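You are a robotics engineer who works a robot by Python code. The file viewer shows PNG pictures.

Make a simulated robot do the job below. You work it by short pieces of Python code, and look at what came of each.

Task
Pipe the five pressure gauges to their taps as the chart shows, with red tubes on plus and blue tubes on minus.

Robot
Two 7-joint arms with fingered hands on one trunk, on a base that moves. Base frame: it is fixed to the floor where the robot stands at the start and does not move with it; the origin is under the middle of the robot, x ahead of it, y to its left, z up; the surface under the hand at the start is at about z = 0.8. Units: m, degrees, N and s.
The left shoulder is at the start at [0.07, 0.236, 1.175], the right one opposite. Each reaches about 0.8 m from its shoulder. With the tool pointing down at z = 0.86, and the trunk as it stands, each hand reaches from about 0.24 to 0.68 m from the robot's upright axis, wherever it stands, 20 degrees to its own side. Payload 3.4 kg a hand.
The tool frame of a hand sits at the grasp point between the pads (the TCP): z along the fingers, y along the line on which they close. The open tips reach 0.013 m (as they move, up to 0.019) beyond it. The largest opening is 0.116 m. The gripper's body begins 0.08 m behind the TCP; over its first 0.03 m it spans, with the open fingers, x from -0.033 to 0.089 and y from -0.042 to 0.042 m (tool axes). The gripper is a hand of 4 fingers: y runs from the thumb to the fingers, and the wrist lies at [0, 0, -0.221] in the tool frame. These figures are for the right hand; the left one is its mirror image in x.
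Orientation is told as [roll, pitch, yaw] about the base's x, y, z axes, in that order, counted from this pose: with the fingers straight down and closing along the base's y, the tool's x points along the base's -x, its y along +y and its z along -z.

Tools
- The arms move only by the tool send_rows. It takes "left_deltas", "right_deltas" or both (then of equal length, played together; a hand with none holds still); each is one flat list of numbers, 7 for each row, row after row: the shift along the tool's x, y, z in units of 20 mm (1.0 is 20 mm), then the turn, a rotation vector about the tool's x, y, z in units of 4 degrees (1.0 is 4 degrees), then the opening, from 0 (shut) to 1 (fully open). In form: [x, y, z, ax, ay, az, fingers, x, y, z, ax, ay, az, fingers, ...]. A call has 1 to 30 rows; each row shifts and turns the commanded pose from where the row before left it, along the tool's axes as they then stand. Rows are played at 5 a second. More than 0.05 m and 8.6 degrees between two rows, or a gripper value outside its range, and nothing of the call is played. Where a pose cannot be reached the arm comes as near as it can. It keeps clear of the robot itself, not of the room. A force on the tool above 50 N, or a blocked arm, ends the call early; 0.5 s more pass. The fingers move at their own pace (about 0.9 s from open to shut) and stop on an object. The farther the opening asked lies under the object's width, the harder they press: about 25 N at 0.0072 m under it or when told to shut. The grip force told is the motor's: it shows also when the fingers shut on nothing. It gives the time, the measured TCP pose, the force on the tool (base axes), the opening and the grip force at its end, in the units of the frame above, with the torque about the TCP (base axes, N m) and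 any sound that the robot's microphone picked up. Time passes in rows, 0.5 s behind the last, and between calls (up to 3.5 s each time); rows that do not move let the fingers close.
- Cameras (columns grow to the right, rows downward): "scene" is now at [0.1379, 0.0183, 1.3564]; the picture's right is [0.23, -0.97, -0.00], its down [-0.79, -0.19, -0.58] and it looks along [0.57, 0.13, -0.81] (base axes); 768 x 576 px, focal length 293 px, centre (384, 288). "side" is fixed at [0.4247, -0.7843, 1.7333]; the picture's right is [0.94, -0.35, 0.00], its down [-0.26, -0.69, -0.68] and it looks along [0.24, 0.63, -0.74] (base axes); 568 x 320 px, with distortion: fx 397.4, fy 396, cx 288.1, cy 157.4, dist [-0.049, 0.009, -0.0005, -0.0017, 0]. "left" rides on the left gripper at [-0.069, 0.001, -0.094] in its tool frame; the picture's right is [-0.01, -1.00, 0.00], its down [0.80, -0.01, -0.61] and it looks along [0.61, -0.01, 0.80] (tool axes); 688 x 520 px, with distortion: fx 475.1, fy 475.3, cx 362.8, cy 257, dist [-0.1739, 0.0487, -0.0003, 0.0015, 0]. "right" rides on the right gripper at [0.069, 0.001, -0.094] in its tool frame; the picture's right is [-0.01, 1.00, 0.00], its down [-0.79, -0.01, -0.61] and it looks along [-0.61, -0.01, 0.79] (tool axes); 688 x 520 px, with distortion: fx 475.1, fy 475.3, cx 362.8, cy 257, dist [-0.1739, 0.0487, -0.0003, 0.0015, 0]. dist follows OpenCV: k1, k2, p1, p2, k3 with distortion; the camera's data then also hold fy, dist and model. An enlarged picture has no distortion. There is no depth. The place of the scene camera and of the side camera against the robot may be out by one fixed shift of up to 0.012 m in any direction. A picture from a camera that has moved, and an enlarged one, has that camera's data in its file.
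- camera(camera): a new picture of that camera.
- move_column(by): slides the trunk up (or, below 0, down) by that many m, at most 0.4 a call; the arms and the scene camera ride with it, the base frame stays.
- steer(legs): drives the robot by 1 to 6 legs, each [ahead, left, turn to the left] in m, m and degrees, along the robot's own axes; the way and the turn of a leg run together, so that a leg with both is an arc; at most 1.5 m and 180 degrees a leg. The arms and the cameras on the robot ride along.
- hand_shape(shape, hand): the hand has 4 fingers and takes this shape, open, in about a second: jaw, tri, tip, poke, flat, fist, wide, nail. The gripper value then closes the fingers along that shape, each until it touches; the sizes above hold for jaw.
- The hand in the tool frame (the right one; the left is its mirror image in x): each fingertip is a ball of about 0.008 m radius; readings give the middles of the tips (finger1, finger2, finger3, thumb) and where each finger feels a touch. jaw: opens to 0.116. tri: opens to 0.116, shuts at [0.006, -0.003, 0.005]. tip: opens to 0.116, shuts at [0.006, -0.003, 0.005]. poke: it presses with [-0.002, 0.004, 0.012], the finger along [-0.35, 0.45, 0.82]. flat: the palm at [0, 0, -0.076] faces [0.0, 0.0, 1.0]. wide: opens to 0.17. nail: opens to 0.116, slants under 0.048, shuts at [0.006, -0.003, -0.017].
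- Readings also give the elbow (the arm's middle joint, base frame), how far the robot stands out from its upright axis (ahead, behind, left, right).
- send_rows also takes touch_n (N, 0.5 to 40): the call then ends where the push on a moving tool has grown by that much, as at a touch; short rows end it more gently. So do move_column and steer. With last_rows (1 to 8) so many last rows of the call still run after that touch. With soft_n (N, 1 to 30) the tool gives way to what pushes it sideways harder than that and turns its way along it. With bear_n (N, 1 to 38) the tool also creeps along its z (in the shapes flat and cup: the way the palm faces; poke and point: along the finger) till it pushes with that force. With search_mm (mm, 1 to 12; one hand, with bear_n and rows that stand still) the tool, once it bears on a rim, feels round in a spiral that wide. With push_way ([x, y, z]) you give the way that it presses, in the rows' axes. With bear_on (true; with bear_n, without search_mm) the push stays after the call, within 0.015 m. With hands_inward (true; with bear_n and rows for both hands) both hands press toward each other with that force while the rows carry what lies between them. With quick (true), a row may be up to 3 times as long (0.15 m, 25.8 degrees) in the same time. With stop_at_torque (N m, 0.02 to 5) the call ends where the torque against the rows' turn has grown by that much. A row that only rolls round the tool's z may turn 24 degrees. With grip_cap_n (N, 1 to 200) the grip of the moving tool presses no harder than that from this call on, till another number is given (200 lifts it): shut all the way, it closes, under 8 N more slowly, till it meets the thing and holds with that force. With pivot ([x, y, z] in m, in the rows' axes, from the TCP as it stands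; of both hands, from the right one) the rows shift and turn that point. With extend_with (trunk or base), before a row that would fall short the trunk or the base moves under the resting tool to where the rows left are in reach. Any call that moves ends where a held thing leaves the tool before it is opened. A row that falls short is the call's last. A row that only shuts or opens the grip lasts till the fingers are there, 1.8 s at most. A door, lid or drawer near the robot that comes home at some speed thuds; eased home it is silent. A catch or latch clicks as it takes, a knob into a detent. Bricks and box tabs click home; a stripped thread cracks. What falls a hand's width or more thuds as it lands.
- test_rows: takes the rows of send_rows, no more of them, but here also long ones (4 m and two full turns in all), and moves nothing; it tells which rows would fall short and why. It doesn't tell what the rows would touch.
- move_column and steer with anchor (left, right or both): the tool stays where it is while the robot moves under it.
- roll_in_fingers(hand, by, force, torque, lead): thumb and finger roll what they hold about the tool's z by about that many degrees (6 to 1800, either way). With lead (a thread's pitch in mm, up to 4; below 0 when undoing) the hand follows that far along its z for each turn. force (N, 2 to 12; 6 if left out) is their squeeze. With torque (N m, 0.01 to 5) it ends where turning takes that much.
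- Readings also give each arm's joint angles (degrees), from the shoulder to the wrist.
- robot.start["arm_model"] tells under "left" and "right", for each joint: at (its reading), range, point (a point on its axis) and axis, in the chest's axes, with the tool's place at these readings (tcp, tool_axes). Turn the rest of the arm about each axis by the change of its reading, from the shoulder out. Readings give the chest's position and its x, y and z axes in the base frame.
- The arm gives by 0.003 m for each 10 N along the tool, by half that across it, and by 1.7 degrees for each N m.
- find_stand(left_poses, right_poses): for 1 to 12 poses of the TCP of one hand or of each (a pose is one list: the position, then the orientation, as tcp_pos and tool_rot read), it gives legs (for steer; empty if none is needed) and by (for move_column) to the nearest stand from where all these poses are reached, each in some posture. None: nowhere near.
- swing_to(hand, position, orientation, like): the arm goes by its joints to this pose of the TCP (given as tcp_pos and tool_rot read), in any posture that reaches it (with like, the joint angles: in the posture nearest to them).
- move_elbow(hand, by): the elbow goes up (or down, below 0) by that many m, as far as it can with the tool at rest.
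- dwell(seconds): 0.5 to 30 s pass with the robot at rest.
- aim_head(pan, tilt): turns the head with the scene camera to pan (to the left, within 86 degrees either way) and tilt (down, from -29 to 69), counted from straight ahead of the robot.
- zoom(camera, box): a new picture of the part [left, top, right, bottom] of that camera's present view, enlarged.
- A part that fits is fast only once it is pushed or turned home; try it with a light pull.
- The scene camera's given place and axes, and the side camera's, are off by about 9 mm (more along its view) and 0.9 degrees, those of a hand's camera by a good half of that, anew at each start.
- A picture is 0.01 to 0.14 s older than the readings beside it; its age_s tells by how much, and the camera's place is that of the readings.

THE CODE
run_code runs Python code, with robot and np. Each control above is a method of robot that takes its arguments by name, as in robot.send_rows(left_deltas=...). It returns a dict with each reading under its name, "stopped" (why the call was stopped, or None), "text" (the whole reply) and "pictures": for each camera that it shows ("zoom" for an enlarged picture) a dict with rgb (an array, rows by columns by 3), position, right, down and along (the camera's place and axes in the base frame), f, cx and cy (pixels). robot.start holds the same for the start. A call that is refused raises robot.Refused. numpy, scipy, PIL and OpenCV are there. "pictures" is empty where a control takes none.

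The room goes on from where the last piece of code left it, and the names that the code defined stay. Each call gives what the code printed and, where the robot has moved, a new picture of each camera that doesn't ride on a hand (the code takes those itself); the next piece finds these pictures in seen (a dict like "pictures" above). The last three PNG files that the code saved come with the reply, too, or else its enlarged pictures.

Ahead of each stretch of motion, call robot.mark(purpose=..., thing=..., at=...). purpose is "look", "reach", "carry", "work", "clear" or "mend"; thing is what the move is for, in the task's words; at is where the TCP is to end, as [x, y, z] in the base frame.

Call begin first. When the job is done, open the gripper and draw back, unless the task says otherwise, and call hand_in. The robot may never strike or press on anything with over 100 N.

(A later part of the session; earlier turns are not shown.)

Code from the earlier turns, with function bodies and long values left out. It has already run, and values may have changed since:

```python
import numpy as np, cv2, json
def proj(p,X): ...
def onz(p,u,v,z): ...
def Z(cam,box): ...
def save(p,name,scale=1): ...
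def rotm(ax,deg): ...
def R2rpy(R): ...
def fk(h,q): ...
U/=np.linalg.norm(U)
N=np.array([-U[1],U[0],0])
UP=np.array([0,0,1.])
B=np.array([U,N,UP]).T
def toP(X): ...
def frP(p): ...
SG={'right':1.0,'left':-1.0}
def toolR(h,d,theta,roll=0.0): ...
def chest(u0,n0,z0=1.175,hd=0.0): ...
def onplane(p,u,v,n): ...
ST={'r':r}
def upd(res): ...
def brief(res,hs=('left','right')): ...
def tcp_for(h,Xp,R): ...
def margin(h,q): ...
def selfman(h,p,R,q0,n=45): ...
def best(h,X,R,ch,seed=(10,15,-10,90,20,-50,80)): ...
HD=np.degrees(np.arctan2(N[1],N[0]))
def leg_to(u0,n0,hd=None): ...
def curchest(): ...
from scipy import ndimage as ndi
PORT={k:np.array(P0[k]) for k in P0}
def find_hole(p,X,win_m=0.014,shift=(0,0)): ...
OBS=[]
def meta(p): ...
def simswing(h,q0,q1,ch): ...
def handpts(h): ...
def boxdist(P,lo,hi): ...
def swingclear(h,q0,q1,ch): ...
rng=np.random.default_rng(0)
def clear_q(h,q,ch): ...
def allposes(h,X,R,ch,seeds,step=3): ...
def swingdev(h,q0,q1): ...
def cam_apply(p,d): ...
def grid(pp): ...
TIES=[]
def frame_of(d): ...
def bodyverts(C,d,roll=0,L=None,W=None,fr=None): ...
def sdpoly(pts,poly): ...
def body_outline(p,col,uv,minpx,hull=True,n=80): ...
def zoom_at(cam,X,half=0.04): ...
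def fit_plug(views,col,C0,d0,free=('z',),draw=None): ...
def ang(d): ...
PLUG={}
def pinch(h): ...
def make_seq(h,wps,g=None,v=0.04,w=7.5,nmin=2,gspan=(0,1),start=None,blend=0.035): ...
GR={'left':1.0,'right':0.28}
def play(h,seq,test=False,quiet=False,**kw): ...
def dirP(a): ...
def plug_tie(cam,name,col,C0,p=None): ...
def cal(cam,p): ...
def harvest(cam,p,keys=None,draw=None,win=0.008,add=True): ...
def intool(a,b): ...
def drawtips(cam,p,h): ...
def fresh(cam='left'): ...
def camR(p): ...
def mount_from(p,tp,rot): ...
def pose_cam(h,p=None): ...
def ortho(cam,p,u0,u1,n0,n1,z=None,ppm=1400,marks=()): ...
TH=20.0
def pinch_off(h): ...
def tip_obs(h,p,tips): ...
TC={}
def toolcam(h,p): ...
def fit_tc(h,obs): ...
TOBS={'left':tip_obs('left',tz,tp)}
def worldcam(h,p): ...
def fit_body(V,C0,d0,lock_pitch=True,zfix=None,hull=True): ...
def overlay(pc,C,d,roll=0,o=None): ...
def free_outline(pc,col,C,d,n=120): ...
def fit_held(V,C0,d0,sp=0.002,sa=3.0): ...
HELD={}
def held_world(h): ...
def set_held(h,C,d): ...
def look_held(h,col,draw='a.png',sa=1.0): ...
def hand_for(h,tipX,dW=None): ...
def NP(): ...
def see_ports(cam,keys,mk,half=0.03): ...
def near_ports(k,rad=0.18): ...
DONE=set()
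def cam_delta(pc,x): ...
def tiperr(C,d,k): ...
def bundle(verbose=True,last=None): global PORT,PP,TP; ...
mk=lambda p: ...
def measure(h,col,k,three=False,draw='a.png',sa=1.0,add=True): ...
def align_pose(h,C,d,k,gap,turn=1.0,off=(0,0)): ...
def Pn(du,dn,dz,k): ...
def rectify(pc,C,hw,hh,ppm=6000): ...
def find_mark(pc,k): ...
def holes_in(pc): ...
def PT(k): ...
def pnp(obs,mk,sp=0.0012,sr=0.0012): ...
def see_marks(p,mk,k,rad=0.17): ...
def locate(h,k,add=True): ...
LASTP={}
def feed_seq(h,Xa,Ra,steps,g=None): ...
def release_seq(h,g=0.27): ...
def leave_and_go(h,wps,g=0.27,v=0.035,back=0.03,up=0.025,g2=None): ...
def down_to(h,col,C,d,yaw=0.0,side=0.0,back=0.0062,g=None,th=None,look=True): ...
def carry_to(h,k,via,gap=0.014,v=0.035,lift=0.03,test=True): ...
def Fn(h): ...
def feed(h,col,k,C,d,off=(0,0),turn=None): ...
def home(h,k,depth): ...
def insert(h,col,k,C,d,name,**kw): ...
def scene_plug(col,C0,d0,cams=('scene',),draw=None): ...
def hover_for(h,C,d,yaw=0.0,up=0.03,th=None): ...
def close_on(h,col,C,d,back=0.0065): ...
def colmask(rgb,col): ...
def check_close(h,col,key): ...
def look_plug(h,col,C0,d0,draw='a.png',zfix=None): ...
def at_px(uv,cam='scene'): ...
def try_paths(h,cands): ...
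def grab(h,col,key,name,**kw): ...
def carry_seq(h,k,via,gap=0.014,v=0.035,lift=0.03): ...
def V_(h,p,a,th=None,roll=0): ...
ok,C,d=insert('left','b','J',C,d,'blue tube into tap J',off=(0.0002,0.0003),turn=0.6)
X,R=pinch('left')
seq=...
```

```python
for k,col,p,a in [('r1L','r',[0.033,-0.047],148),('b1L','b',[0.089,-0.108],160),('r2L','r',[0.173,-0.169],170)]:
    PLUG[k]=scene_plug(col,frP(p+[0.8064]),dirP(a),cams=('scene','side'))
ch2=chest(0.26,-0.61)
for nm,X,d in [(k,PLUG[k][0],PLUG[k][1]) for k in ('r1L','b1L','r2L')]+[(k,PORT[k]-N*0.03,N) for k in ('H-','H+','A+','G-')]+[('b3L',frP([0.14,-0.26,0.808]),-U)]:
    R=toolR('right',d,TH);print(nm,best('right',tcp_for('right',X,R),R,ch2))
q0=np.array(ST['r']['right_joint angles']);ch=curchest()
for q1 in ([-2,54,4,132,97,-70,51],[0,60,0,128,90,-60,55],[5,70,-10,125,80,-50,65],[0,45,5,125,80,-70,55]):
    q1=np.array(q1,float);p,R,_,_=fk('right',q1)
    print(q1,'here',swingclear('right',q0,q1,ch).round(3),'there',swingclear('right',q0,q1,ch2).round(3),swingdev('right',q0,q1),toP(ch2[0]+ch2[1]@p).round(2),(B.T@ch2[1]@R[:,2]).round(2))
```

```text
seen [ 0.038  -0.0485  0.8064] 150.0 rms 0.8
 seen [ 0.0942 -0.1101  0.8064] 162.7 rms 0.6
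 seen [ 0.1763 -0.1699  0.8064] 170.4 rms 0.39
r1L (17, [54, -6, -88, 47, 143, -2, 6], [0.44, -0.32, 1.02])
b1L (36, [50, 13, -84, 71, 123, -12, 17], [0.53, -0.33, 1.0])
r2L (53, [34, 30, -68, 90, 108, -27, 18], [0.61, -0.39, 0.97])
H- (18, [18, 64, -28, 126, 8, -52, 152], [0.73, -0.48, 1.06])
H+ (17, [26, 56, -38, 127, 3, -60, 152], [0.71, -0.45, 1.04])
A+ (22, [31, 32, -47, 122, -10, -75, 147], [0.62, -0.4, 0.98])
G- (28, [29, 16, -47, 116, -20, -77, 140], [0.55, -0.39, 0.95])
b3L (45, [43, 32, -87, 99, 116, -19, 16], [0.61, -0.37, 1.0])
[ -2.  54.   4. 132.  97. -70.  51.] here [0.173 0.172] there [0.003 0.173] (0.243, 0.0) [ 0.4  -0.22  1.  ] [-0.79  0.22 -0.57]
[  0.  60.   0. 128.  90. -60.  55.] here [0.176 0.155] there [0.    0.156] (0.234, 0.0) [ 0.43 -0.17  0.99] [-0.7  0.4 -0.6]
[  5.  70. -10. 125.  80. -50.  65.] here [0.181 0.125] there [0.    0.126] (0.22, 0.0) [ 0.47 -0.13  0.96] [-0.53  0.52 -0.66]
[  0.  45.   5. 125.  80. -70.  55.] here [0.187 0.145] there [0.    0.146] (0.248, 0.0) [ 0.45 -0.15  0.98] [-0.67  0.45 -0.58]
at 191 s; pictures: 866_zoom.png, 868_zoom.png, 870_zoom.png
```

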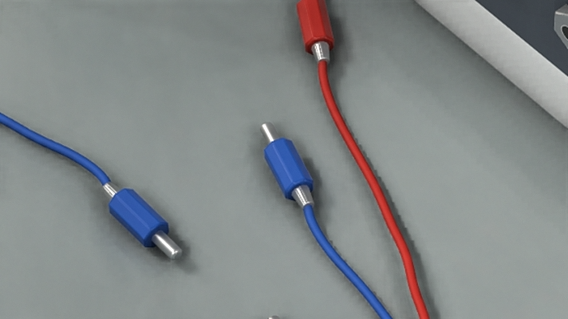

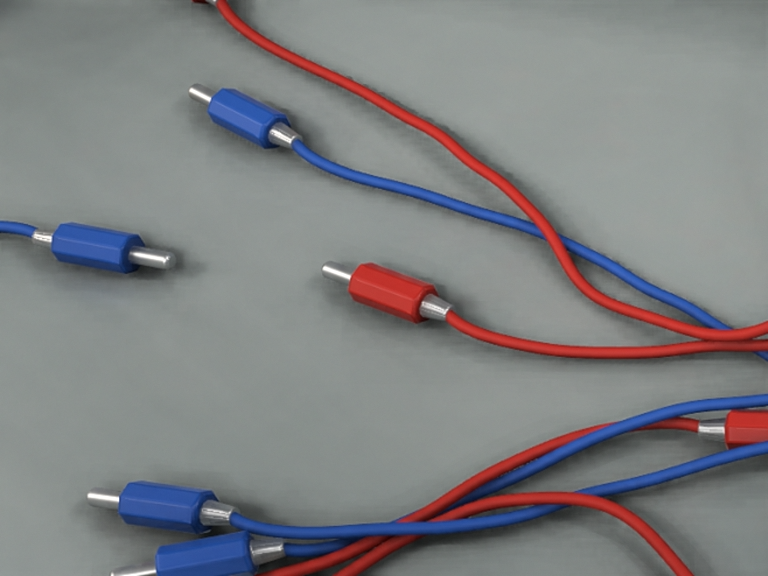

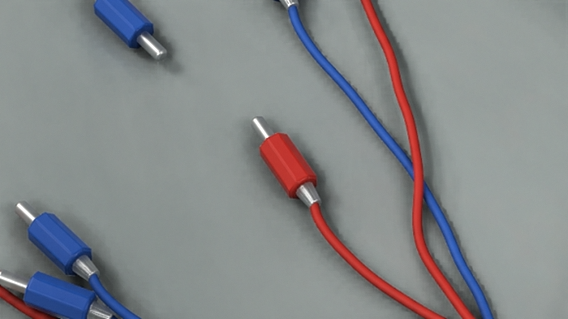

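```python
pc=cal('scene',meta(seen['scene']))
print('sign base',toP(onz(pc,484,250,0.8)).round(2),toP(onz(pc,672,279,0.8)).round(2),'top',[onplane(pc,521,115,n).round(2) for n in (0.1,0.15)],onplane(pc,738,138,0.15).round(2))
def clear_q(h,q,ch):
    p,R,pts,_=fk(h,q);P=toP(ch[0]+(p+handpts(h)@R.T)@ch[1].T)
    arm=toP(ch[0]+np.linspace(pts[3],pts[5],6)@ch[1].T)
    bx=[([0,-0.045,0.8],[0.6,0.12,1.167]),([-0.5,-0.135,0.8],[-0.055,0.05,0.89]),([-0.5,-0.085,0.8],[-0.055,0.05,0.98]),([-0.5,-0.035,0.8],[-0.055,0.03,1.07]),([-3,0.265,0.8],[3,0.5,3]),([0.63,0.0,0.8],[1.25,0.2,1.1])]
    d=min(min(boxdist(P,*b).min(),boxdist(arm,*b).min()-0.055) for b in bx)
    dt=min(boxdist(P,[-2,-0.42,0.7],[2,0.3,0.8]).min(),boxdist(arm,[-2,-0.42,0.7],[2,0.3,0.8]).min()-0.055)
    return d,dt
cand=[]
for i in range(2500):
    q1=np.array([rng.uniform(-20,40),rng.uniform(20,80),rng.uniform(-50,30),rng.uniform(105,134),rng.uniform(-20,100),rng.uniform(-70,-30),rng.uniform(50,150)])
    p,R,pts_,_=fk('right',q1);cz=-(R[:,2]@UP);cam=R[:,0]@UP
    if not(0.1<cz<0.75 and abs(R[:,1]@UP)<0.3 and cam>0): continue
    dv=swingdev('right',q0,q1)
    if dv[0]>0.18 or dv[1]>0.03: continue
    c_=swingclear('right',q0,q1,ch)
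    if c_[0]>0.08 and c_[1]>0.1: cand.append((round(float(p[0]),2),c_.round(2).tolist(),dv,q1.round(0).tolist(),toP(ch[0]+ch[1]@p).round(2).tolist(),(B.T@ch[1]@R[:,2]).round(2).tolist()))
cand.sort()
for c_ in cand[:12]: print(c_)
```

```text
sign base [0.67 0.05 0.8 ] [1.12 0.06 0.8 ] top [array([0.64, 0.1 , 1.1 ]), array([0.66, 0.15, 1.08])] [1.04 0.15 1.09]
(0.36, [0.08, 0.12], (0.159, 0.001), [15.0, 36.0, -46.0, 129.0, 70.0, -32.0, 65.0], [0.47, -0.3, 0.99], [-0.96, 0.23, -0.17])
(0.43, [0.22, 0.31], (0.142, 0.0), [25.0, 77.0, 26.0, 131.0, 97.0, -61.0, 117.0], [0.79, -0.22, 1.32], [-0.52, 0.82, -0.23])
(0.49, [0.1, 0.13], (0.115, 0.0), [-13.0, 31.0, -15.0, 134.0, 15.0, -32.0, 91.0], [0.67, -0.17, 0.97], [-0.42, 0.88, -0.2])
(0.49, [0.15, 0.25], (0.145, 0.0), [13.0, 65.0, 16.0, 132.0, 87.0, -46.0, 109.0], [0.76, -0.17, 1.23], [-0.61, 0.78, -0.13])
(0.5, [0.09, 0.12], (0.111, 0.0), [2.0, 64.0, -28.0, 134.0, 7.0, -35.0, 138.0], [0.73, -0.16, 0.95], [-0.35, 0.86, -0.37])
(0.5, [0.16, 0.25], (0.152, 0.0), [33.0, 64.0, -2.0, 133.0, 73.0, -57.0, 93.0], [0.74, -0.16, 1.23], [-0.53, 0.81, -0.25])
(0.53, [0.1, 0.17], (0.169, 0.002), [37.0, 42.0, -14.0, 131.0, 51.0, -63.0, 110.0], [0.68, -0.13, 1.2], [-0.54, 0.82, -0.21])
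(0.53, [0.13, 0.24], (0.165, 0.0), [26.0, 63.0, 6.0, 120.0, 93.0, -50.0, 97.0], [0.79, -0.13, 1.24], [-0.62, 0.77, -0.15])
(0.54, [0.09, 0.29], (0.148, 0.004), [29.0, 77.0, -20.0, 133.0, 49.0, -42.0, 138.0], [0.78, -0.12, 1.13], [-0.33, 0.89, -0.31])
(0.55, [0.11, 0.26], (0.148, 0.001), [27.0, 68.0, -6.0, 127.0, 60.0, -41.0, 111.0], [0.79, -0.1, 1.21], [-0.4, 0.9, -0.14])
at 191 s; pictures: none, as the robot has not moved
```

```python
cand=[]
for X in [[u,n,z] for u in (0.52,0.58,0.64) for n in (-0.18,-0.23) for z in (0.97,1.02)]:
  for a in (125,140,155):
    Rh=toolR('right',dirP(a),22);Xh=frP(X)
    qs=selfman('right',ch[1].T@(Xh-ch[0]),ch[1].T@Rh,(0,40,-20,125,60,-40,70),10)
    for tq in (30,45):
        if not qs: continue
        q1=min(qs,key=lambda q:abs(q[1]-tq));dv=swingdev('right',q0,q1);c_=swingclear('right',q0,q1,ch)
        if margin('right',q1)>12 and dv[0]<0.18 and c_[0]>0.07 and q1[5]<-28: cand.append((dv,c_.round(3).tolist(),X,a,q1.round(0).tolist()))
for c_ in cand: print(c_)
```

```text
((0.176, 0.0), [0.071, 0.141], [0.58, -0.23, 0.97], 155, [10.0, 47.0, -29.0, 130.0, 73.0, -42.0, 64.0])
at 191 s; pictures: none, as the robot has not moved
```

```python
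Rh=toolR('right',dirP(155),22);Xh=frP([0.58,-0.23,0.97])
robot.mark(purpose='reach',thing='free end of the red tube from tap F',at=Xh.tolist())
r=upd(robot.hand_shape(shape='jaw',hand='right'));GR['right']=1.0
r=upd(robot.swing_to(hand='right',position=Xh.tolist(),orientation=R2rpy(Rh).tolist(),like=[10,47,-29,130,73,-42,64]));brief(r)
Rp=robot.camera(camera='right')['pictures']['right'];save(Rp,'a.png')
```

```text
t 194.6 stopped: None
left P [ 0.1184 -0.2687  1.0765] rot [-0.8, -64.9, -18.4] F [-0.5 -0.7 -0.3] w 0.0325 gf 0.1 q [16.0, 141.2, -62.3, 115.8, 38.5, 57.6, 142.9] elb [ 0.11 -0.62  1.37]
right P [ 0.5799 -0.2297  0.9696] rot [0.3, 68.0, -93.2] F [ 0.   0.6 -0.3] w 0.1158 gf 0.1 q [12.8, 49.7, -32.0, 129.8, 73.3, -39.1, 65.9] elb [ 0.98 -0.53  1.  ]
at 195 s; pictures: scene, side, a.png
```

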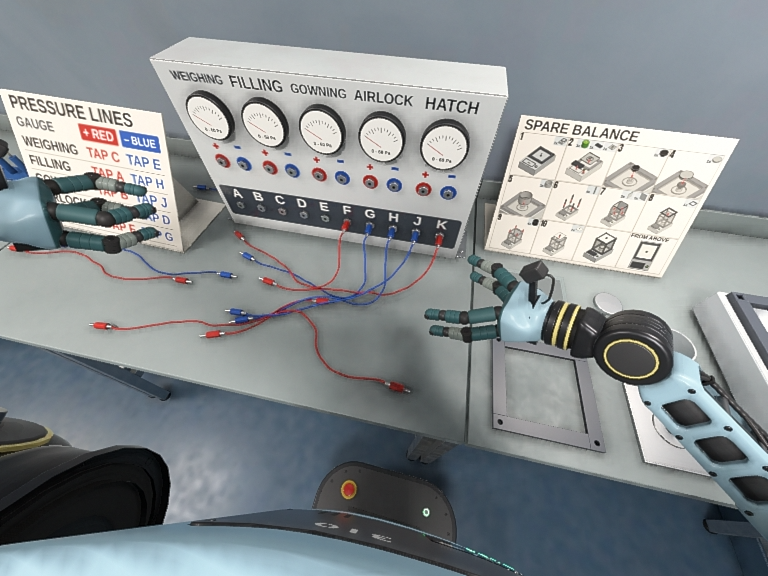

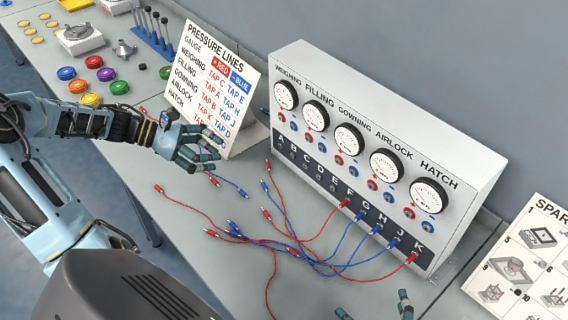

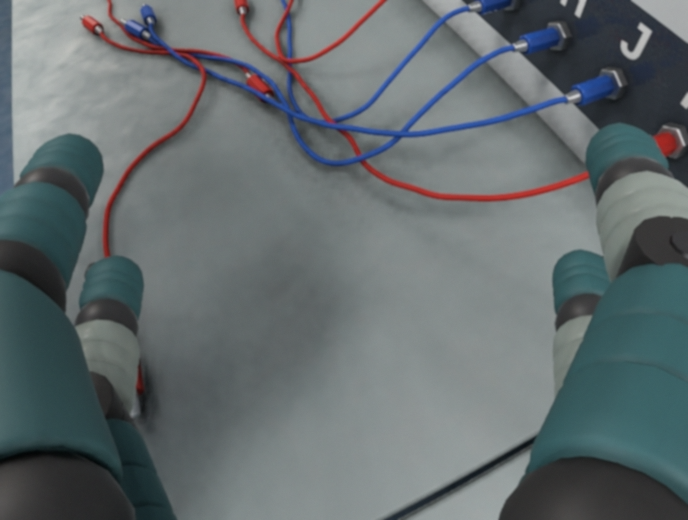

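```python
lg=leg_to(0.20,-0.615,HD+0.3);print(lg)
robot.mark(purpose='reach',thing='free end of the red tube from tap F',at=frP([0.24,-0.19,0.97]).tolist())
r=upd(robot.steer(legs=[lg]));brief(r);print(toP(list(r['robot x, y, heading'][:2])+[0]),r['robot x, y, heading'])
Rp=robot.camera(camera='right')['pictures']['right'];g_,im=harvest('right',Rp,add=False,win=0.012);print(g_);save(im,'a.png')
```

```text
[0.03750617635076909, 0.3395833942582293, 1.3255464574894447]
t 197.3 stopped: None
left P [-0.2256 -0.233   1.0774] rot [-1.0, -64.9, -17.3] F [ 1.1  0.7 -0.4] w 0.0325 gf 0.1 q [16.0, 141.1, -62.3, 115.8, 38.4, 57.6, 142.9] elb [-0.22 -0.58  1.37]
right P [ 0.2328 -0.1886  0.9703] rot [0.3, 67.9, -92.4] F [-0.5 -0.4  0.2] w 0.1158 gf 0.1 q [12.8, 49.6, -32.1, 129.8, 73.1, -39.1, 66.1] elb [ 0.64 -0.48  1.  ]
[ 0.20395867 -0.6122126   0.        ] [0.1854, -0.3532, 21.4]
{'A': ([475.1, 20.7], 47, 6.4, [-0.91, 2.2]), 'B': ([521.5, 65.4], 49, 6.1, [-0.81, 2.18]), 'C': ([576.0, 120.5], 62, 6.1, [-0.51, 2.31])}
at 197 s; pictures: scene, side, a.png
```

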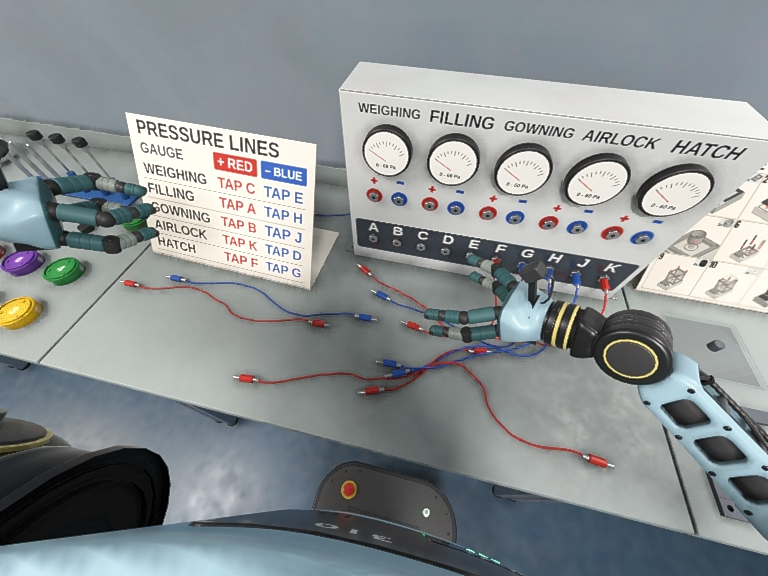

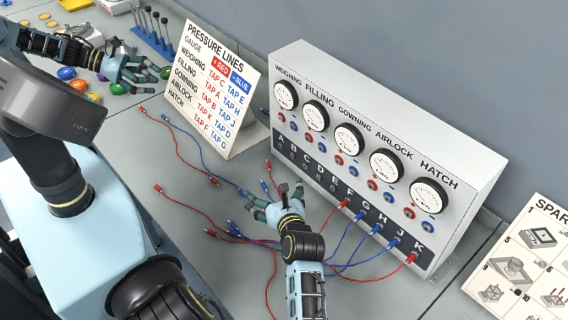

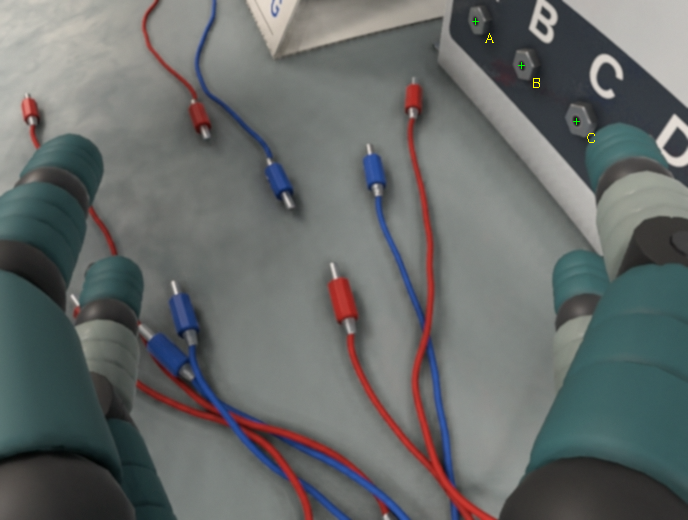

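```python
for box in ([440,0,640,150],):
    p=Z('right',box);g_,im=harvest('right',p,keys=['A','B','C']);print(g_)
for box in ([350,150,510,270],[500,170,660,290]):
    print(harvest('scene',Z('scene',box),keys=[k for k in PORT if k not in DONE])[0].keys())
def plug_tie(cam,name,col,C0,d0):
    p=zoom_at(cam,C0,0.035);pc=cal(cam,p);s=pc['f']/((C0-pc['position'])@pc['along']);o=body_outline(pc,col,proj(pc,C0),0.008*s)
    C,d,ro,e=fit_body([(pc,o,s)],onz(pc,*o.mean(0),0.8064),d0,zfix=0.8064);uv=proj(pc,C);TIES.append((cam,meta(p),name,uv[0],uv[1]));return toP(C).round(4),round(ang(d),1),round(e,2)
PLUG['b2R']=(frP([0.069,-0.172,0.8064]),U)
for k,col in [('r1L','r'),('b1L','b'),('b2R','b')]:
    for cam in ('right','scene'): print(k,cam,plug_tie(cam,k,col,*PLUG[k]))
print(plug_tie('right','r2L','r',*PLUG['r2L']),plug_tie('scene','r2L','r',*PLUG['r2L']))
bundle(last=8);print({k:toP(v).round(4) for k,v in TP.items()})
print(toolcam('right',{})['position'],toolcam('left',{})['position'])
```

```text
{'A': ([127.0, 109.6], 73, 6.8, [-0.88, 2.77]), 'B': ([266.3, 249.4], 74, 6.8, [-0.72, 2.73]), 'C': ([432.2, 415.8], 74, 6.8, [-0.51, 2.71])}
dict_keys(['A', 'B', 'C', 'D', 'W+', 'W-', 'F+', 'F-', 'G+'])
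dict_keys(['G-', 'A+', 'A-', 'H+', 'H-'])
r1L right (array([ 0.0419, -0.0513,  0.8064]), 150.2, 0.76)
r1L scene (array([ 0.0383, -0.05  ,  0.8064]), 149.9, 0.23)
b1L right (array([ 0.0978, -0.1122,  0.8064]), 163.1, 0.65)
b1L scene (array([ 0.0943, -0.1115,  0.8064]), 162.7, 0.19)
b2R right (array([ 0.076 , -0.1761,  0.8064]), 0.7, 0.59)
b2R scene (array([ 0.0723, -0.1757,  0.8064]), 0.5, 0.19)
(array([ 0.1795, -0.1716,  0.8064]), 170.6, 0.25) (array([ 0.1766, -0.1713,  0.8064]), 170.2, 0.18)
panel [-0.0035 -0.001   0.8743  0.9892  0.4107  0.055   0.025 ] sd [0.0005 0.0005 0.0008 0.0008 0.0948 0.     0.    ]
scene [-0.08  0.72 -0.61] [-7.7 -3.9  5.5] sd [0.08 0.07 0.08] [1.  1.1 1.1]
side [ 0.11  0.28 -0.47] [-9.2  2.3 -3.8] sd [0.12 0.13 0.11] [2.5 2.4 1.2]
left [ 0.25 -0.39  0.23] [ 4.9 -0.6 11.9] sd [0.08 0.1  0.08] [0.6 0.6 0.9]
right [-0.3   0.1   0.39] [7.1 3.  3.4] sd [0.12 0.16 0.12] [1.5 1.2 1.2]
left [ 0.33 -0.12  0.99] (1, 0.0, array([-0.,  0.,  0.]), array([ 0.3 ,  0.26, -0.06]))
left [ 0.33 -0.1   0.99] (1, 0.0, array([-0.01, -0.  , -0.01]), array([-0.14,  0.73, -0.03]))
left [ 0.38 -0.12  0.99] (2, 0.01, array([ 0.01, -0.01, -0.01]), array([-0.75, -0.61,  0.12]))
left [ 0.54 -0.11  0.99] (2, 0.08, array([ 0.  , -0.  ,  0.06]), array([ 0.78, -0.21, -0.08]))
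left [ 0.44 -0.11  0.99] (1, 0.0, array([-0.  , -0.01, -0.  ]), array([-0.73,  0.12,  0.26]))
right [ 0.29 -0.21  1.07] (7, 0.05, array([0.03, 0.01, 0.02]), array([ 0.12, -0.64, -0.04]))
scene [ 0.18 -0.48  1.36] (18, 0.06, array([ 0.01, -0.01, -0.02]), array([-0.01, -0.56,  0.6 ]))
scene [ 0.53 -0.52  1.36] (2, 0.17, array([ 0.01, -0.  , -0.  ]), array([-0.03, -0.21,  0.01]))
{'b1L': array([ 0.0944, -0.1101,  0.8052]), 'b1R': array([ 0.5486, -0.1038,  0.8062]), 'b2R': array([ 0.0724, -0.1744,  0.8054]), 'r1L': array([ 0.0382, -0.0486,  0.8051]), 'r2L': array([ 0.1769, -0.1701,  0.8057]), 'r2R': array([ 0.4552, -0.1472,  0.8062])}
[ 0.06461027  0.00849638 -0.09290755] [-0.06252886 -0.00361563 -0.08398205]
at 197 s; pictures: 892_zoom.png, 894_zoom.png, 896_zoom.png
```

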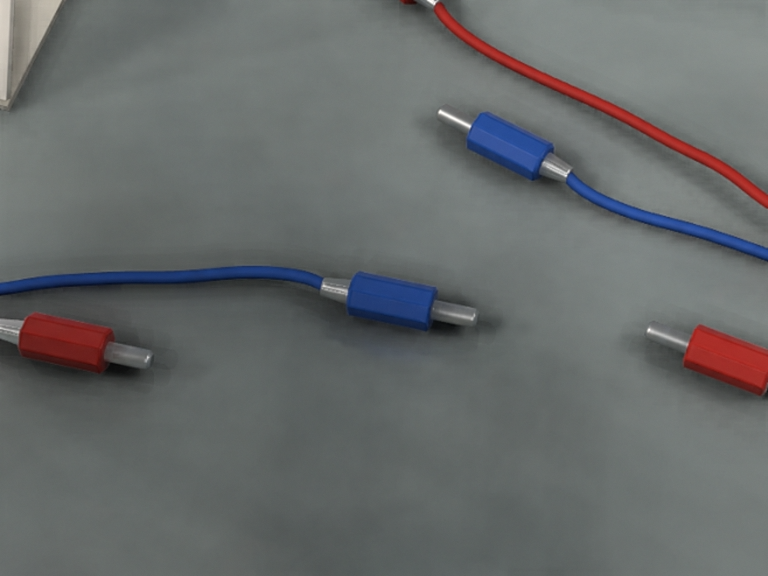

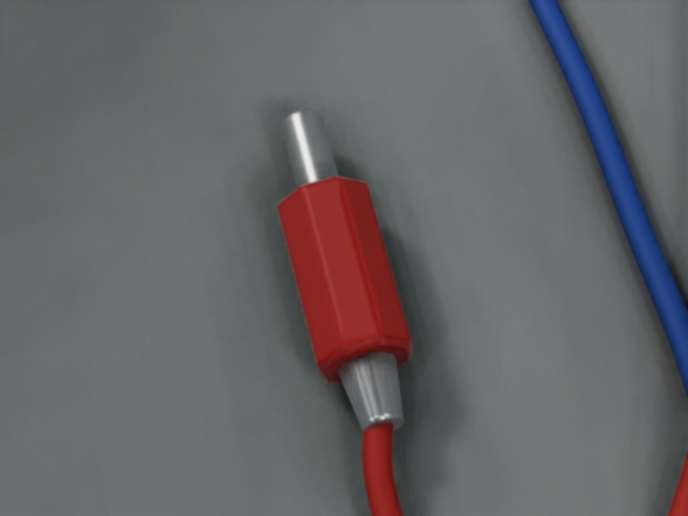

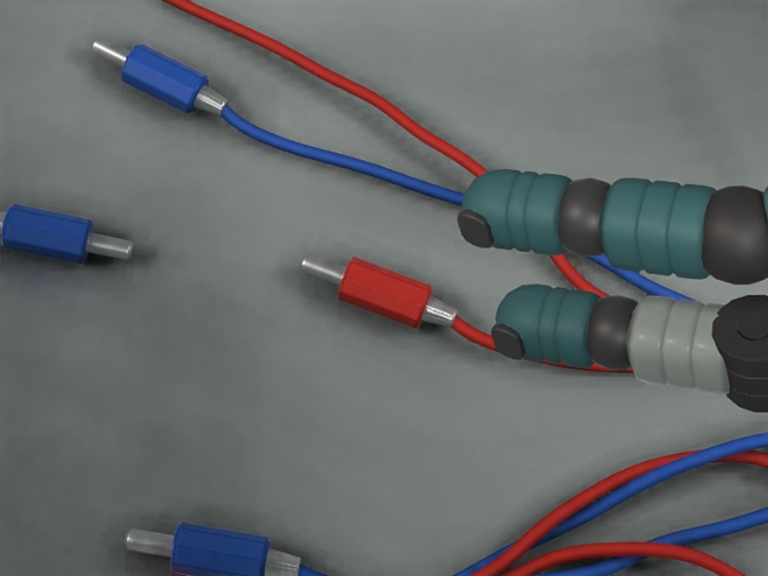

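```python
for k in ('r1L','b1L','r2L','b2R'): PLUG[k]=(np.r_[TP[k][:2],0.8064],PLUG[k][1])
Xh,Rg=hover_for('right',*PLUG['r1L'],yaw=-5,up=0.035);Xh=Xh-N*0.008
seq=try_paths('right',[make_seq('right',[(Xh+UP*0.03-N*0.03+U*0.04,Rg),(Xh,Rg)],g=0.27,gspan=(0,0.6))])
robot.mark(purpose='reach',thing='free end of the red tube from tap F',at=seq[-1][0].tolist())
r=play('right',seq);print(r['right_fingertips'])
Rp=robot.camera(camera='right')['pictures']['right'];save(drawtips('right',Rp,'right'),'b.png')
tzr=Z('right',[190,90,490,350]);tp=np.array(ST['r']['right_fingertips']);tp[:,0]=np.sign(tp[:,0])*0.019;tp[:,1]=np.sign(tp[:,1])*np.abs(tp[:,1]).mean();tp[:,2]=0.005
TOBS['right']=tip_obs('right',tzr,tp);fit_tc('right',TOBS['right']);fit_tc('left',TOBS['left'])
C,d=look_plug('right','r',*PLUG['r1L'])
```

```text
path 0 8 rows
t 200.3 stopped: None
right P [ 0.0479 -0.0614  0.8604] rot [-0.2, 70.2, -103.5] F [-0.3 -0.1 -0.3] w 0.0313 gf 0.1 q [28.0, 3.0, -49.1, 77.2, 42.4, -25.3, 69.1] elb [ 0.43 -0.4   0.94]
  > right joints allow a turn about the tool's z of: [40.0, -360.0]
   err mm [ 1.2 -0.2 -1.6] deg [0.06 0.2  0.29] pinch [ 0.0493 -0.0624  0.8408] rows 8
[[0.0188, 0.0242, 0.0048], [-0.018, 0.0243, 0.0045], [-0.0193, -0.0245, 0.0049], [0.0194, -0.0233, 0.0051]]
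cam [ 0.0646  0.0085 -0.0929] -> [ 0.0672  0.0059 -0.096   0.0079] rms 0.1 52
cam [-0.0625 -0.0036 -0.084 ] -> [-0.0643 -0.004  -0.0862  0.0075] rms 0.14 52
plug [ 0.0418 -0.05    0.8085] ang 150.2 roll -0.1 res [0.09]
at 200 s; pictures: scene, side, b.png, a.png
```

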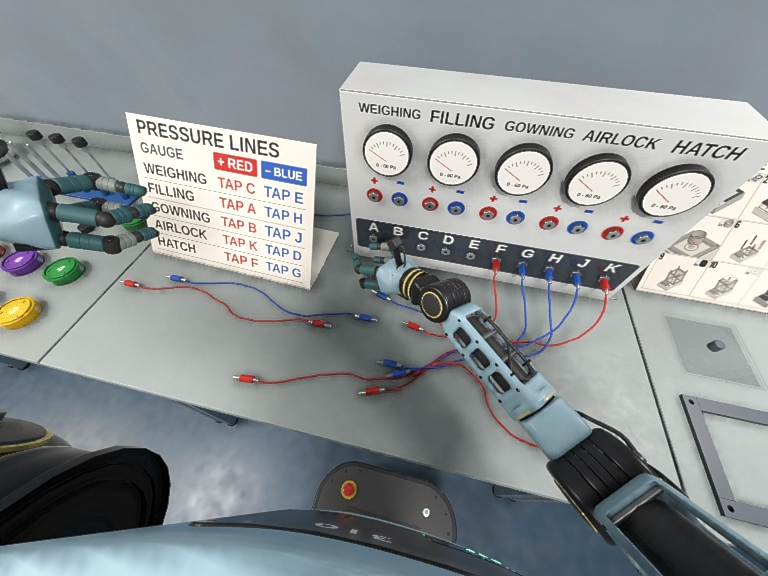

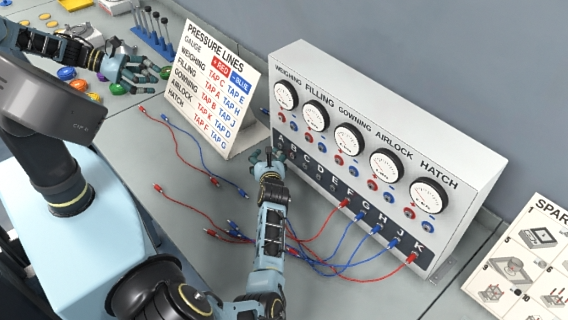

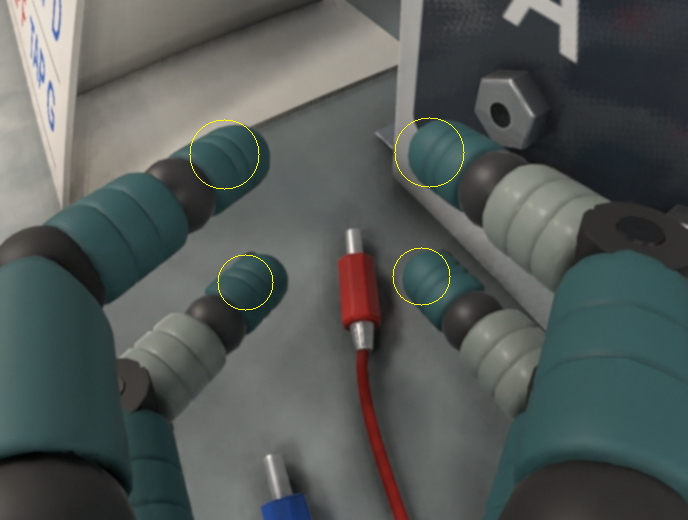

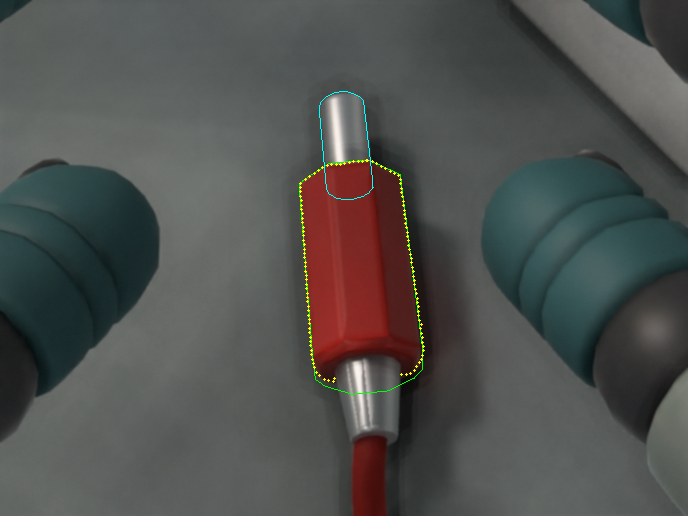

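```python
TC['right']=np.array([0.0654,0.0063,-0.0938])
def free_outline(pc,col,C,d,n=140):
    s=pc['f']/((C-pc['position'])@pc['along']);g=ndi.gaussian_filter(pc['rgb'].astype(float),(0.7,0.7,0))
    m=(colmask(g,col)>0).astype(np.uint8);k=max(3,int(0.0052*s)|1)
    mo=cv2.morphologyEx(m,cv2.MORPH_OPEN,cv2.getStructuringElement(cv2.MORPH_ELLIPSE,(k,k)))
    nl,lab,st,cen=cv2.connectedComponentsWithStats(mo)
    if nl<2: return None
    hm=np.zeros_like(m);cv2.fillConvexPoly(hm,cv2.convexHull(np.round(proj(pc,bodyverts(C,d))).astype(np.int32)),1)
    ov=[(hm[lab==i]).sum() for i in range(1,nl)]
    if max(ov)==0: return None
    i=1+int(np.argmax(ov));kk=max(3,int(0.005*s)|1)
    mm=cv2.dilate((lab==i).astype(np.uint8),cv2.getStructuringElement(cv2.MORPH_ELLIPSE,(kk,kk)))&m
    c=max(cv2.findContours(mm,cv2.RETR_EXTERNAL,cv2.CHAIN_APPROX_NONE)[0],key=len)[:,0].astype(float)
    cs=ndi.gaussian_filter1d(c,2,axis=0,mode='wrap');t=np.roll(cs,-1,0)-np.roll(cs,1,0);nn=np.c_[-t[:,1],t[:,0]];nn/=np.linalg.norm(nn,axis=1,keepdims=True)+1e-9
    if ((c-c.mean(0))*nn).sum()<0: nn=-nn
    smp=lambda q:np.stack([ndi.map_coordinates(g[...,j],[q[...,1],q[...,0]],order=1,mode='nearest') for j in range(3)],-1)
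    px=smp(c+nn*max(3,0.0006*s));teal=(px[:,1]-px[:,0])/(px.mean(1)+3)>0.2;same=colmask(px,col)>0
    ok=~ndi.binary_dilation(teal|same,iterations=max(1,int(0.0006*s)));ok&=sdpoly(c,c)>-(0.0004*s+1)
    rr=np.arange(-6,5.01,0.25);pr=smp(c[:,None]+nn[:,None]*rr[None,:,None]);sig=pr[...,0]-(pr[...,1]+pr[...,2])/2 if col=='r' else pr[...,2]-(pr[...,0]+pr[...,1])/2
    hi=sig[:,:5].mean(1);lo=sig[:,-5:].mean(1);fr=np.clip((sig-lo[:,None])/(hi-lo+1e-6)[:,None],0,1);off=rr[0]+fr.sum(1)*0.25-0.125
    ok&=(hi-lo>12);c=(c+off[:,None]*nn)[ok]
    if len(c)<10: return None
    return c[np.linspace(0,len(c)-1,min(n,len(c))).astype(int)]
def down_to(h,col,C,d,yaw=0.0,side=0.0,back=0.0052,g=None,th=None,look=True):
    C,d=look_plug(h,col,C,d,draw='a.png') if look else (C,d)
    if abs(C[2]-0.8064)>0.003: print('HEIGHT ODD')
    Rg=toolR(h,rotm(UP,yaw)@d,th or TH);Xt=C-d*back+np.cross(UP,d)*side;zt=(C[2]+0.8064)/2+0.001;X0,R0_=pinch(h);g=g or GR[h]
    s0=make_seq(h,[(np.r_[Xt[:2],zt+0.007],Rg)],g=g,v=0.012,w=4)
    seq=s0+[(tcp_for(h,np.r_[Xt[:2],zt+dz],Rg),Rg,g) for dz in (0.0035,0.0015,0.0003,-0.0008,-0.002,-0.003,-0.004,-0.005)]
    res=play(h,seq,touch_n=3)
    C,d=look_plug(h,col,C,d,draw='b.png');X,R=pinch(h);v=C-X
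    print(' plug centre from pinch: along %.1f side %.1f up %.1f'%(v@d*1000,v@np.cross(UP,d)*1000,v[2]*1000));return C,d
def close_on(h,col,C,d,back=0.0055):
    X,R=pinch(h);e=(C-X)@d-back;sh=d*e if abs(e)>0.0013 else 0*d;p=tcp_for(h,X+sh,R)
    res=play(h,[(p,R,0.16),(p,R,0.0)]);print(res[h+'_fingertips'])
    HELD[h]=(np.array([-0.0168*SG[h],0.0003,0.0085]),d@R);look_held(h,col,draw='c.png')
ok=grab('right','r','r1L','free end of the red tube from tap F',yaw=-5,side=0.003)
```

```text
plug [ 0.0392 -0.051   0.8061] ang 149.9 roll -0.3 res [0.05]
t 203.7 stopped: stopped in row 12 (right hand): the force on the tool changed by as much as was asked; the commanded pose now lies on the row's line, as far along as the tool got
right P [ 0.0411 -0.055   0.8272] rot [0.6, 69.9, -103.3] F [ 0.8 -0.7 -0.3] w 0.0312 gf 0.1 q [30.0, 1.2, -52.5, 68.1, 48.2, -18.6, 64.1] elb [ 0.42 -0.39  0.95]
  > right_touch: [-, -, [-0.0243, -0.0242, 0.012], -]
  > right joints allow a turn about the tool's z of: [40.0, -360.0]
  > stopped in row 12 (right hand): the force on the tool changed by as much as was asked; the commanded pose now lies on the row's line, as far along as the tool got
   err mm [0.4 0.1 5.4] deg [ 0.11 -0.2  -0.17] pinch [ 0.0427 -0.056   0.8076] rows 12
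plug [ 0.0384 -0.0501  0.8067] ang 149.6 roll -0.6 res [0.04]
 plug centre from pinch: along 6.7 side -2.9 up -1.0
t 209.5 stopped: None
right P [ 0.0411 -0.055   0.8272] rot [0.7, 69.7, -103.1] F [-0.6 -0.3 -0.9] w 0.0159 gf 25.3 q [30.0, 1.2, -52.5, 68.1, 48.1, -18.6, 64.1] elb [ 0.42 -0.39  0.95]
  > right_touch: [-, [-0.0194, 0.006, 0.0021], [-0.0186, -0.0075, 0.0019], -]
  > right joints allow a turn about the tool's z of: [40.0, -360.0]
   err mm [0. 0. 0.] deg [-0.09 -0.18  0.11] pinch [ 0.0427 -0.0561  0.8076] rows 2
[[0.0187, 0.0021, -0.0008], [-0.0191, 0.0099, 0.0023], [-0.0192, -0.0116, 0.0019], [0.0186, -0.0067, 0.0007]]
held tool [-0.0165  0.0004  0.0091] [ 0.345 -0.015  0.939] world [ 0.0391 -0.053   0.8085] ang 145.7 pitch -0.1 roll -1.0 [0.02]
at 210 s; pictures: scene, side, a.png, b.png, c.png
```

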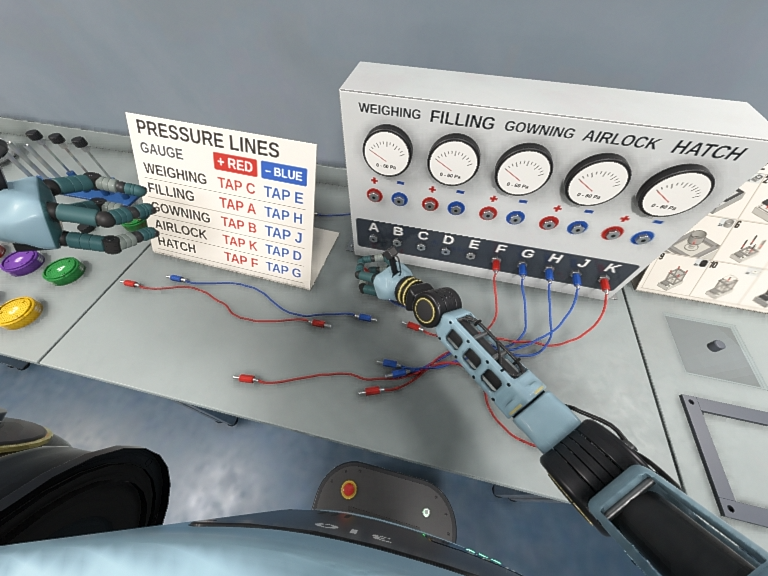

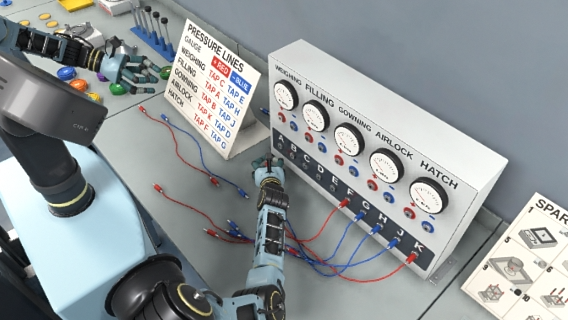

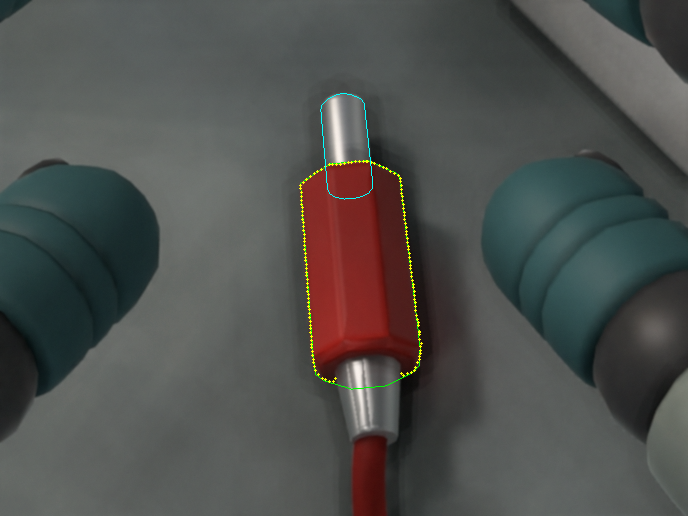

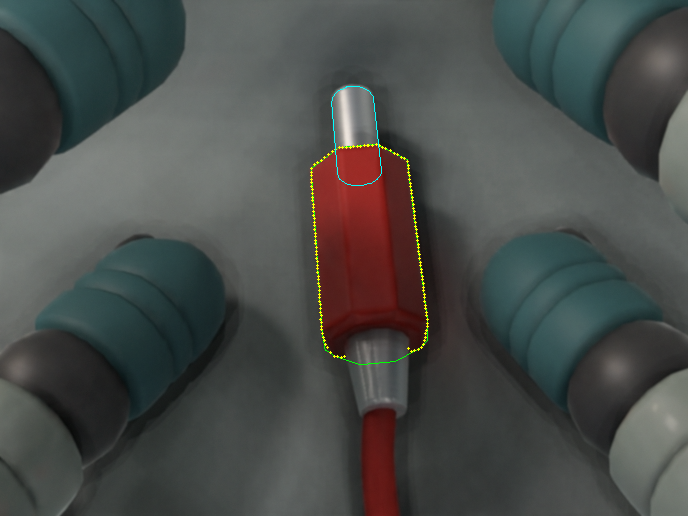

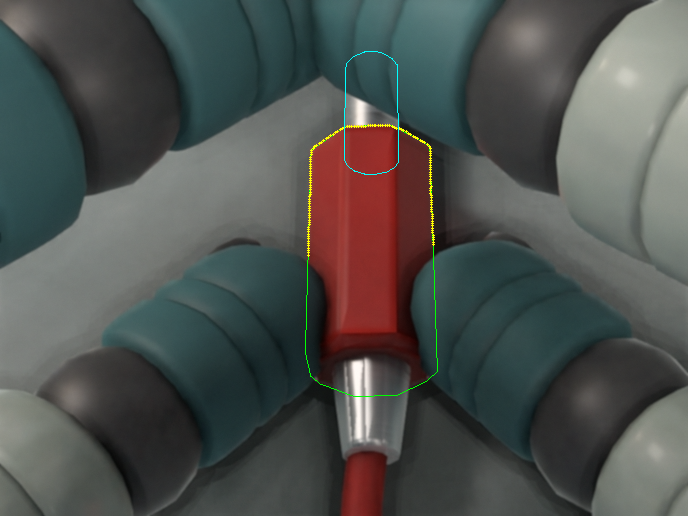

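```python
X0,R0_=pinch('right')
seq=try_paths('right',[carry_seq('right','H+',[(X0+UP*0.03-N*0.025+U*0.01,R0_),V_('right',[0.17,-0.13,0.93],a1_),V_('right',[0.40,-0.12,0.985],a2_)],lift=0,v=0.04) for a1_,a2_ in [(125,98),(115,92),(135,105)]])
if seq:
    robot.mark(purpose='carry',thing='red tube to HATCH plus',at=seq[-1][0].tolist())
    r=play('right',seq);print(r['right_fingertips']);C,d=measure('right','r','H+',three=True);save(LASTP['right'],'b.png')
```

```text
path 0 15 rows
t 215.1 stopped: None
right P [ 0.4944 -0.0525  1.0053] rot [-0.6, 69.6, -159.0] F [-0.2  0.5 -0.3] w 0.0158 gf 24.8 q [1.0, 13.6, 6.0, 128.6, 12.4, -60.2, 94.5] elb [ 0.51 -0.51  0.91]
  > right_touch: [-, [-0.0184, 0.0057, 0.0026], [-0.0197, -0.007, 0.0013], -]
  > right joints allow a turn about the tool's z of: [50.0, -350.0]
   err mm [ 3.  -1.5 -2.6] deg [-0.24  0.21 -0.02] pinch [ 0.4943 -0.0545  0.9857] rows 15
[[0.0187, 0.0021, -0.0008], [-0.0191, 0.0099, 0.0023], [-0.019, -0.0114, 0.0022], [0.0186, -0.0067, 0.0007]]
 hand pnp [ 0.06 -0.21 -0.05] [-0.66 -1.21  1.33] {'A+': 0.18, 'A-': 0.22, 'H-': 0.09, 'mH': 1.06, 'mA-': 0.56, 'mH+': 0.16, 'mH-': 0.07}
 hand view: tip [  1.41 -13.15  -3.53] [-0.67 -0.18] roll 0.4 [0.02]
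 all views: tip [  1.02 -12.39  -4.51] [-1.   -0.17] roll 7.4 [0.03, 0.18]
 held [-0.0174  0.0001  0.0109] [ 0.345 -0.02   0.939]
at 217 s; pictures: scene, side, a.png, b.png
```

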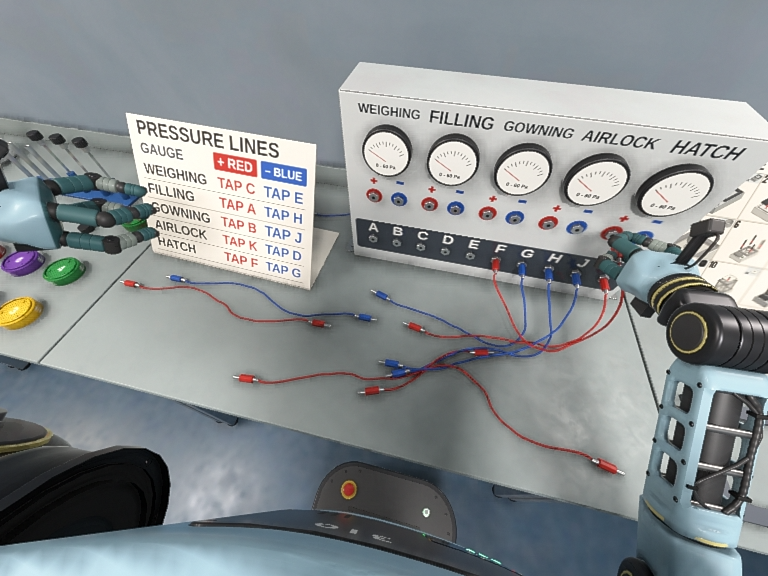

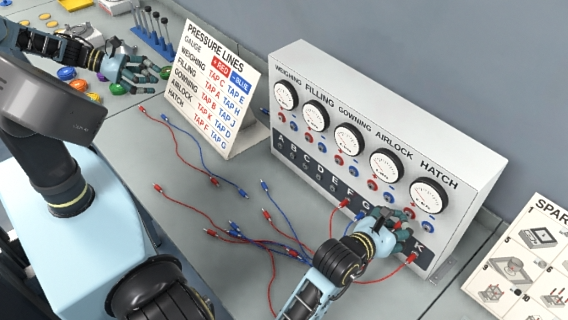

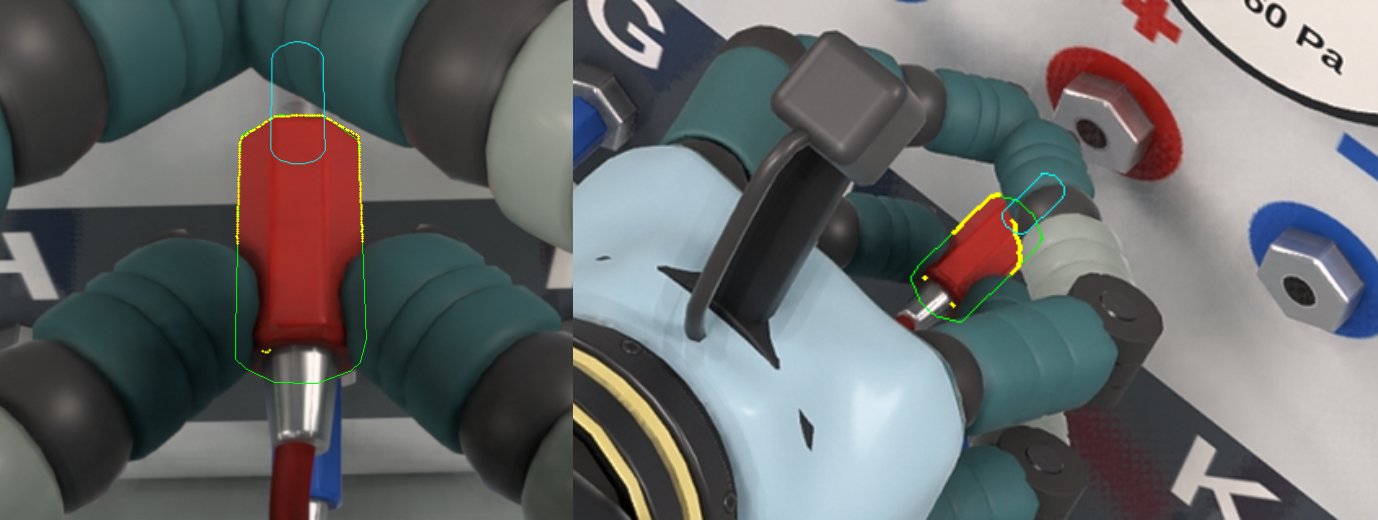

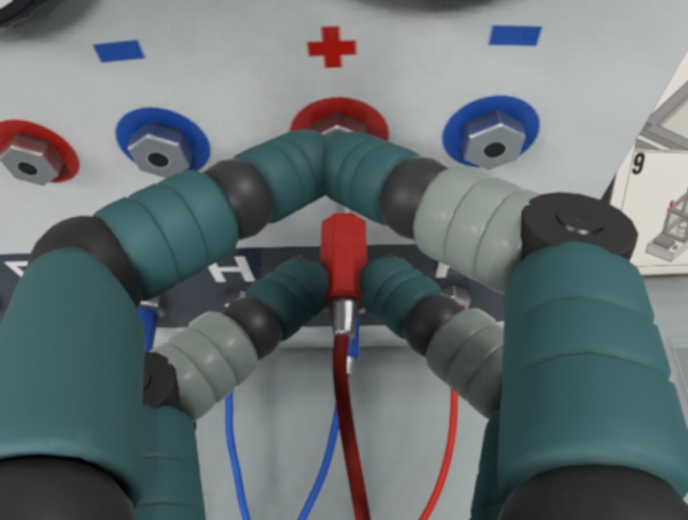

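```python
def locate(h,k,add=True):
    mk=lambda p:worldcam(h,p);obs=see_ports(h,[j for j in near_ports(k) if j!=k],mk,0.02);p=robot.camera(camera=h)['pictures'][h];LASTP[h]=p
    om=see_marks(p,mk,k);al=obs+om
    if not al: print('no landmarks seen');return np.zeros(6)
    x,e=pnp(al,mk,sr=0.002)
    while len(al)>2 and max(e.values())>0.3:
        w=max(e,key=e.get);al=[o for o in al if o[0]!=w];x,e=pnp(al,mk,sr=0.002)
    print(' hand pnp',np.degrees(x[:3]).round(2),(x[3:]*1000).round(2),e)
    if add:
        for j,q,uv in obs: q=meta(q);q.update({a:p[a] for a in ('position','right','down','along')});OBS.append((h,q,j,uv[0],uv[1]))
    return x
OBS[:]=[o for o in OBS if not(o[0]=='right' and o[2] in ('A+','A-','H-') and toP(o[1]['position'])[1]>-0.2)]
C,d=measure('right','r','H+',three=True)
```

```text
hand pnp [ 0.04 -0.02  0.08] [-1.08 -1.64  1.84] {'A+': 0.05, 'A-': 0.03, 'H-': 0.03, 'mA-': 0.05, 'mH+': 0.04, 'mH-': 0.08}
 hand view: tip [  1.53 -12.48  -3.87] [-0.42 -0.2 ] roll 0.4 [0.02]
 all views: tip [  1.2  -12.22  -4.25] [-0.71 -0.28] roll 6.5 [0.03, 0.21]
 held [-0.0171  0.0001  0.0103] [ 0.343 -0.018  0.939]
at 222 s; pictures: a.png
```

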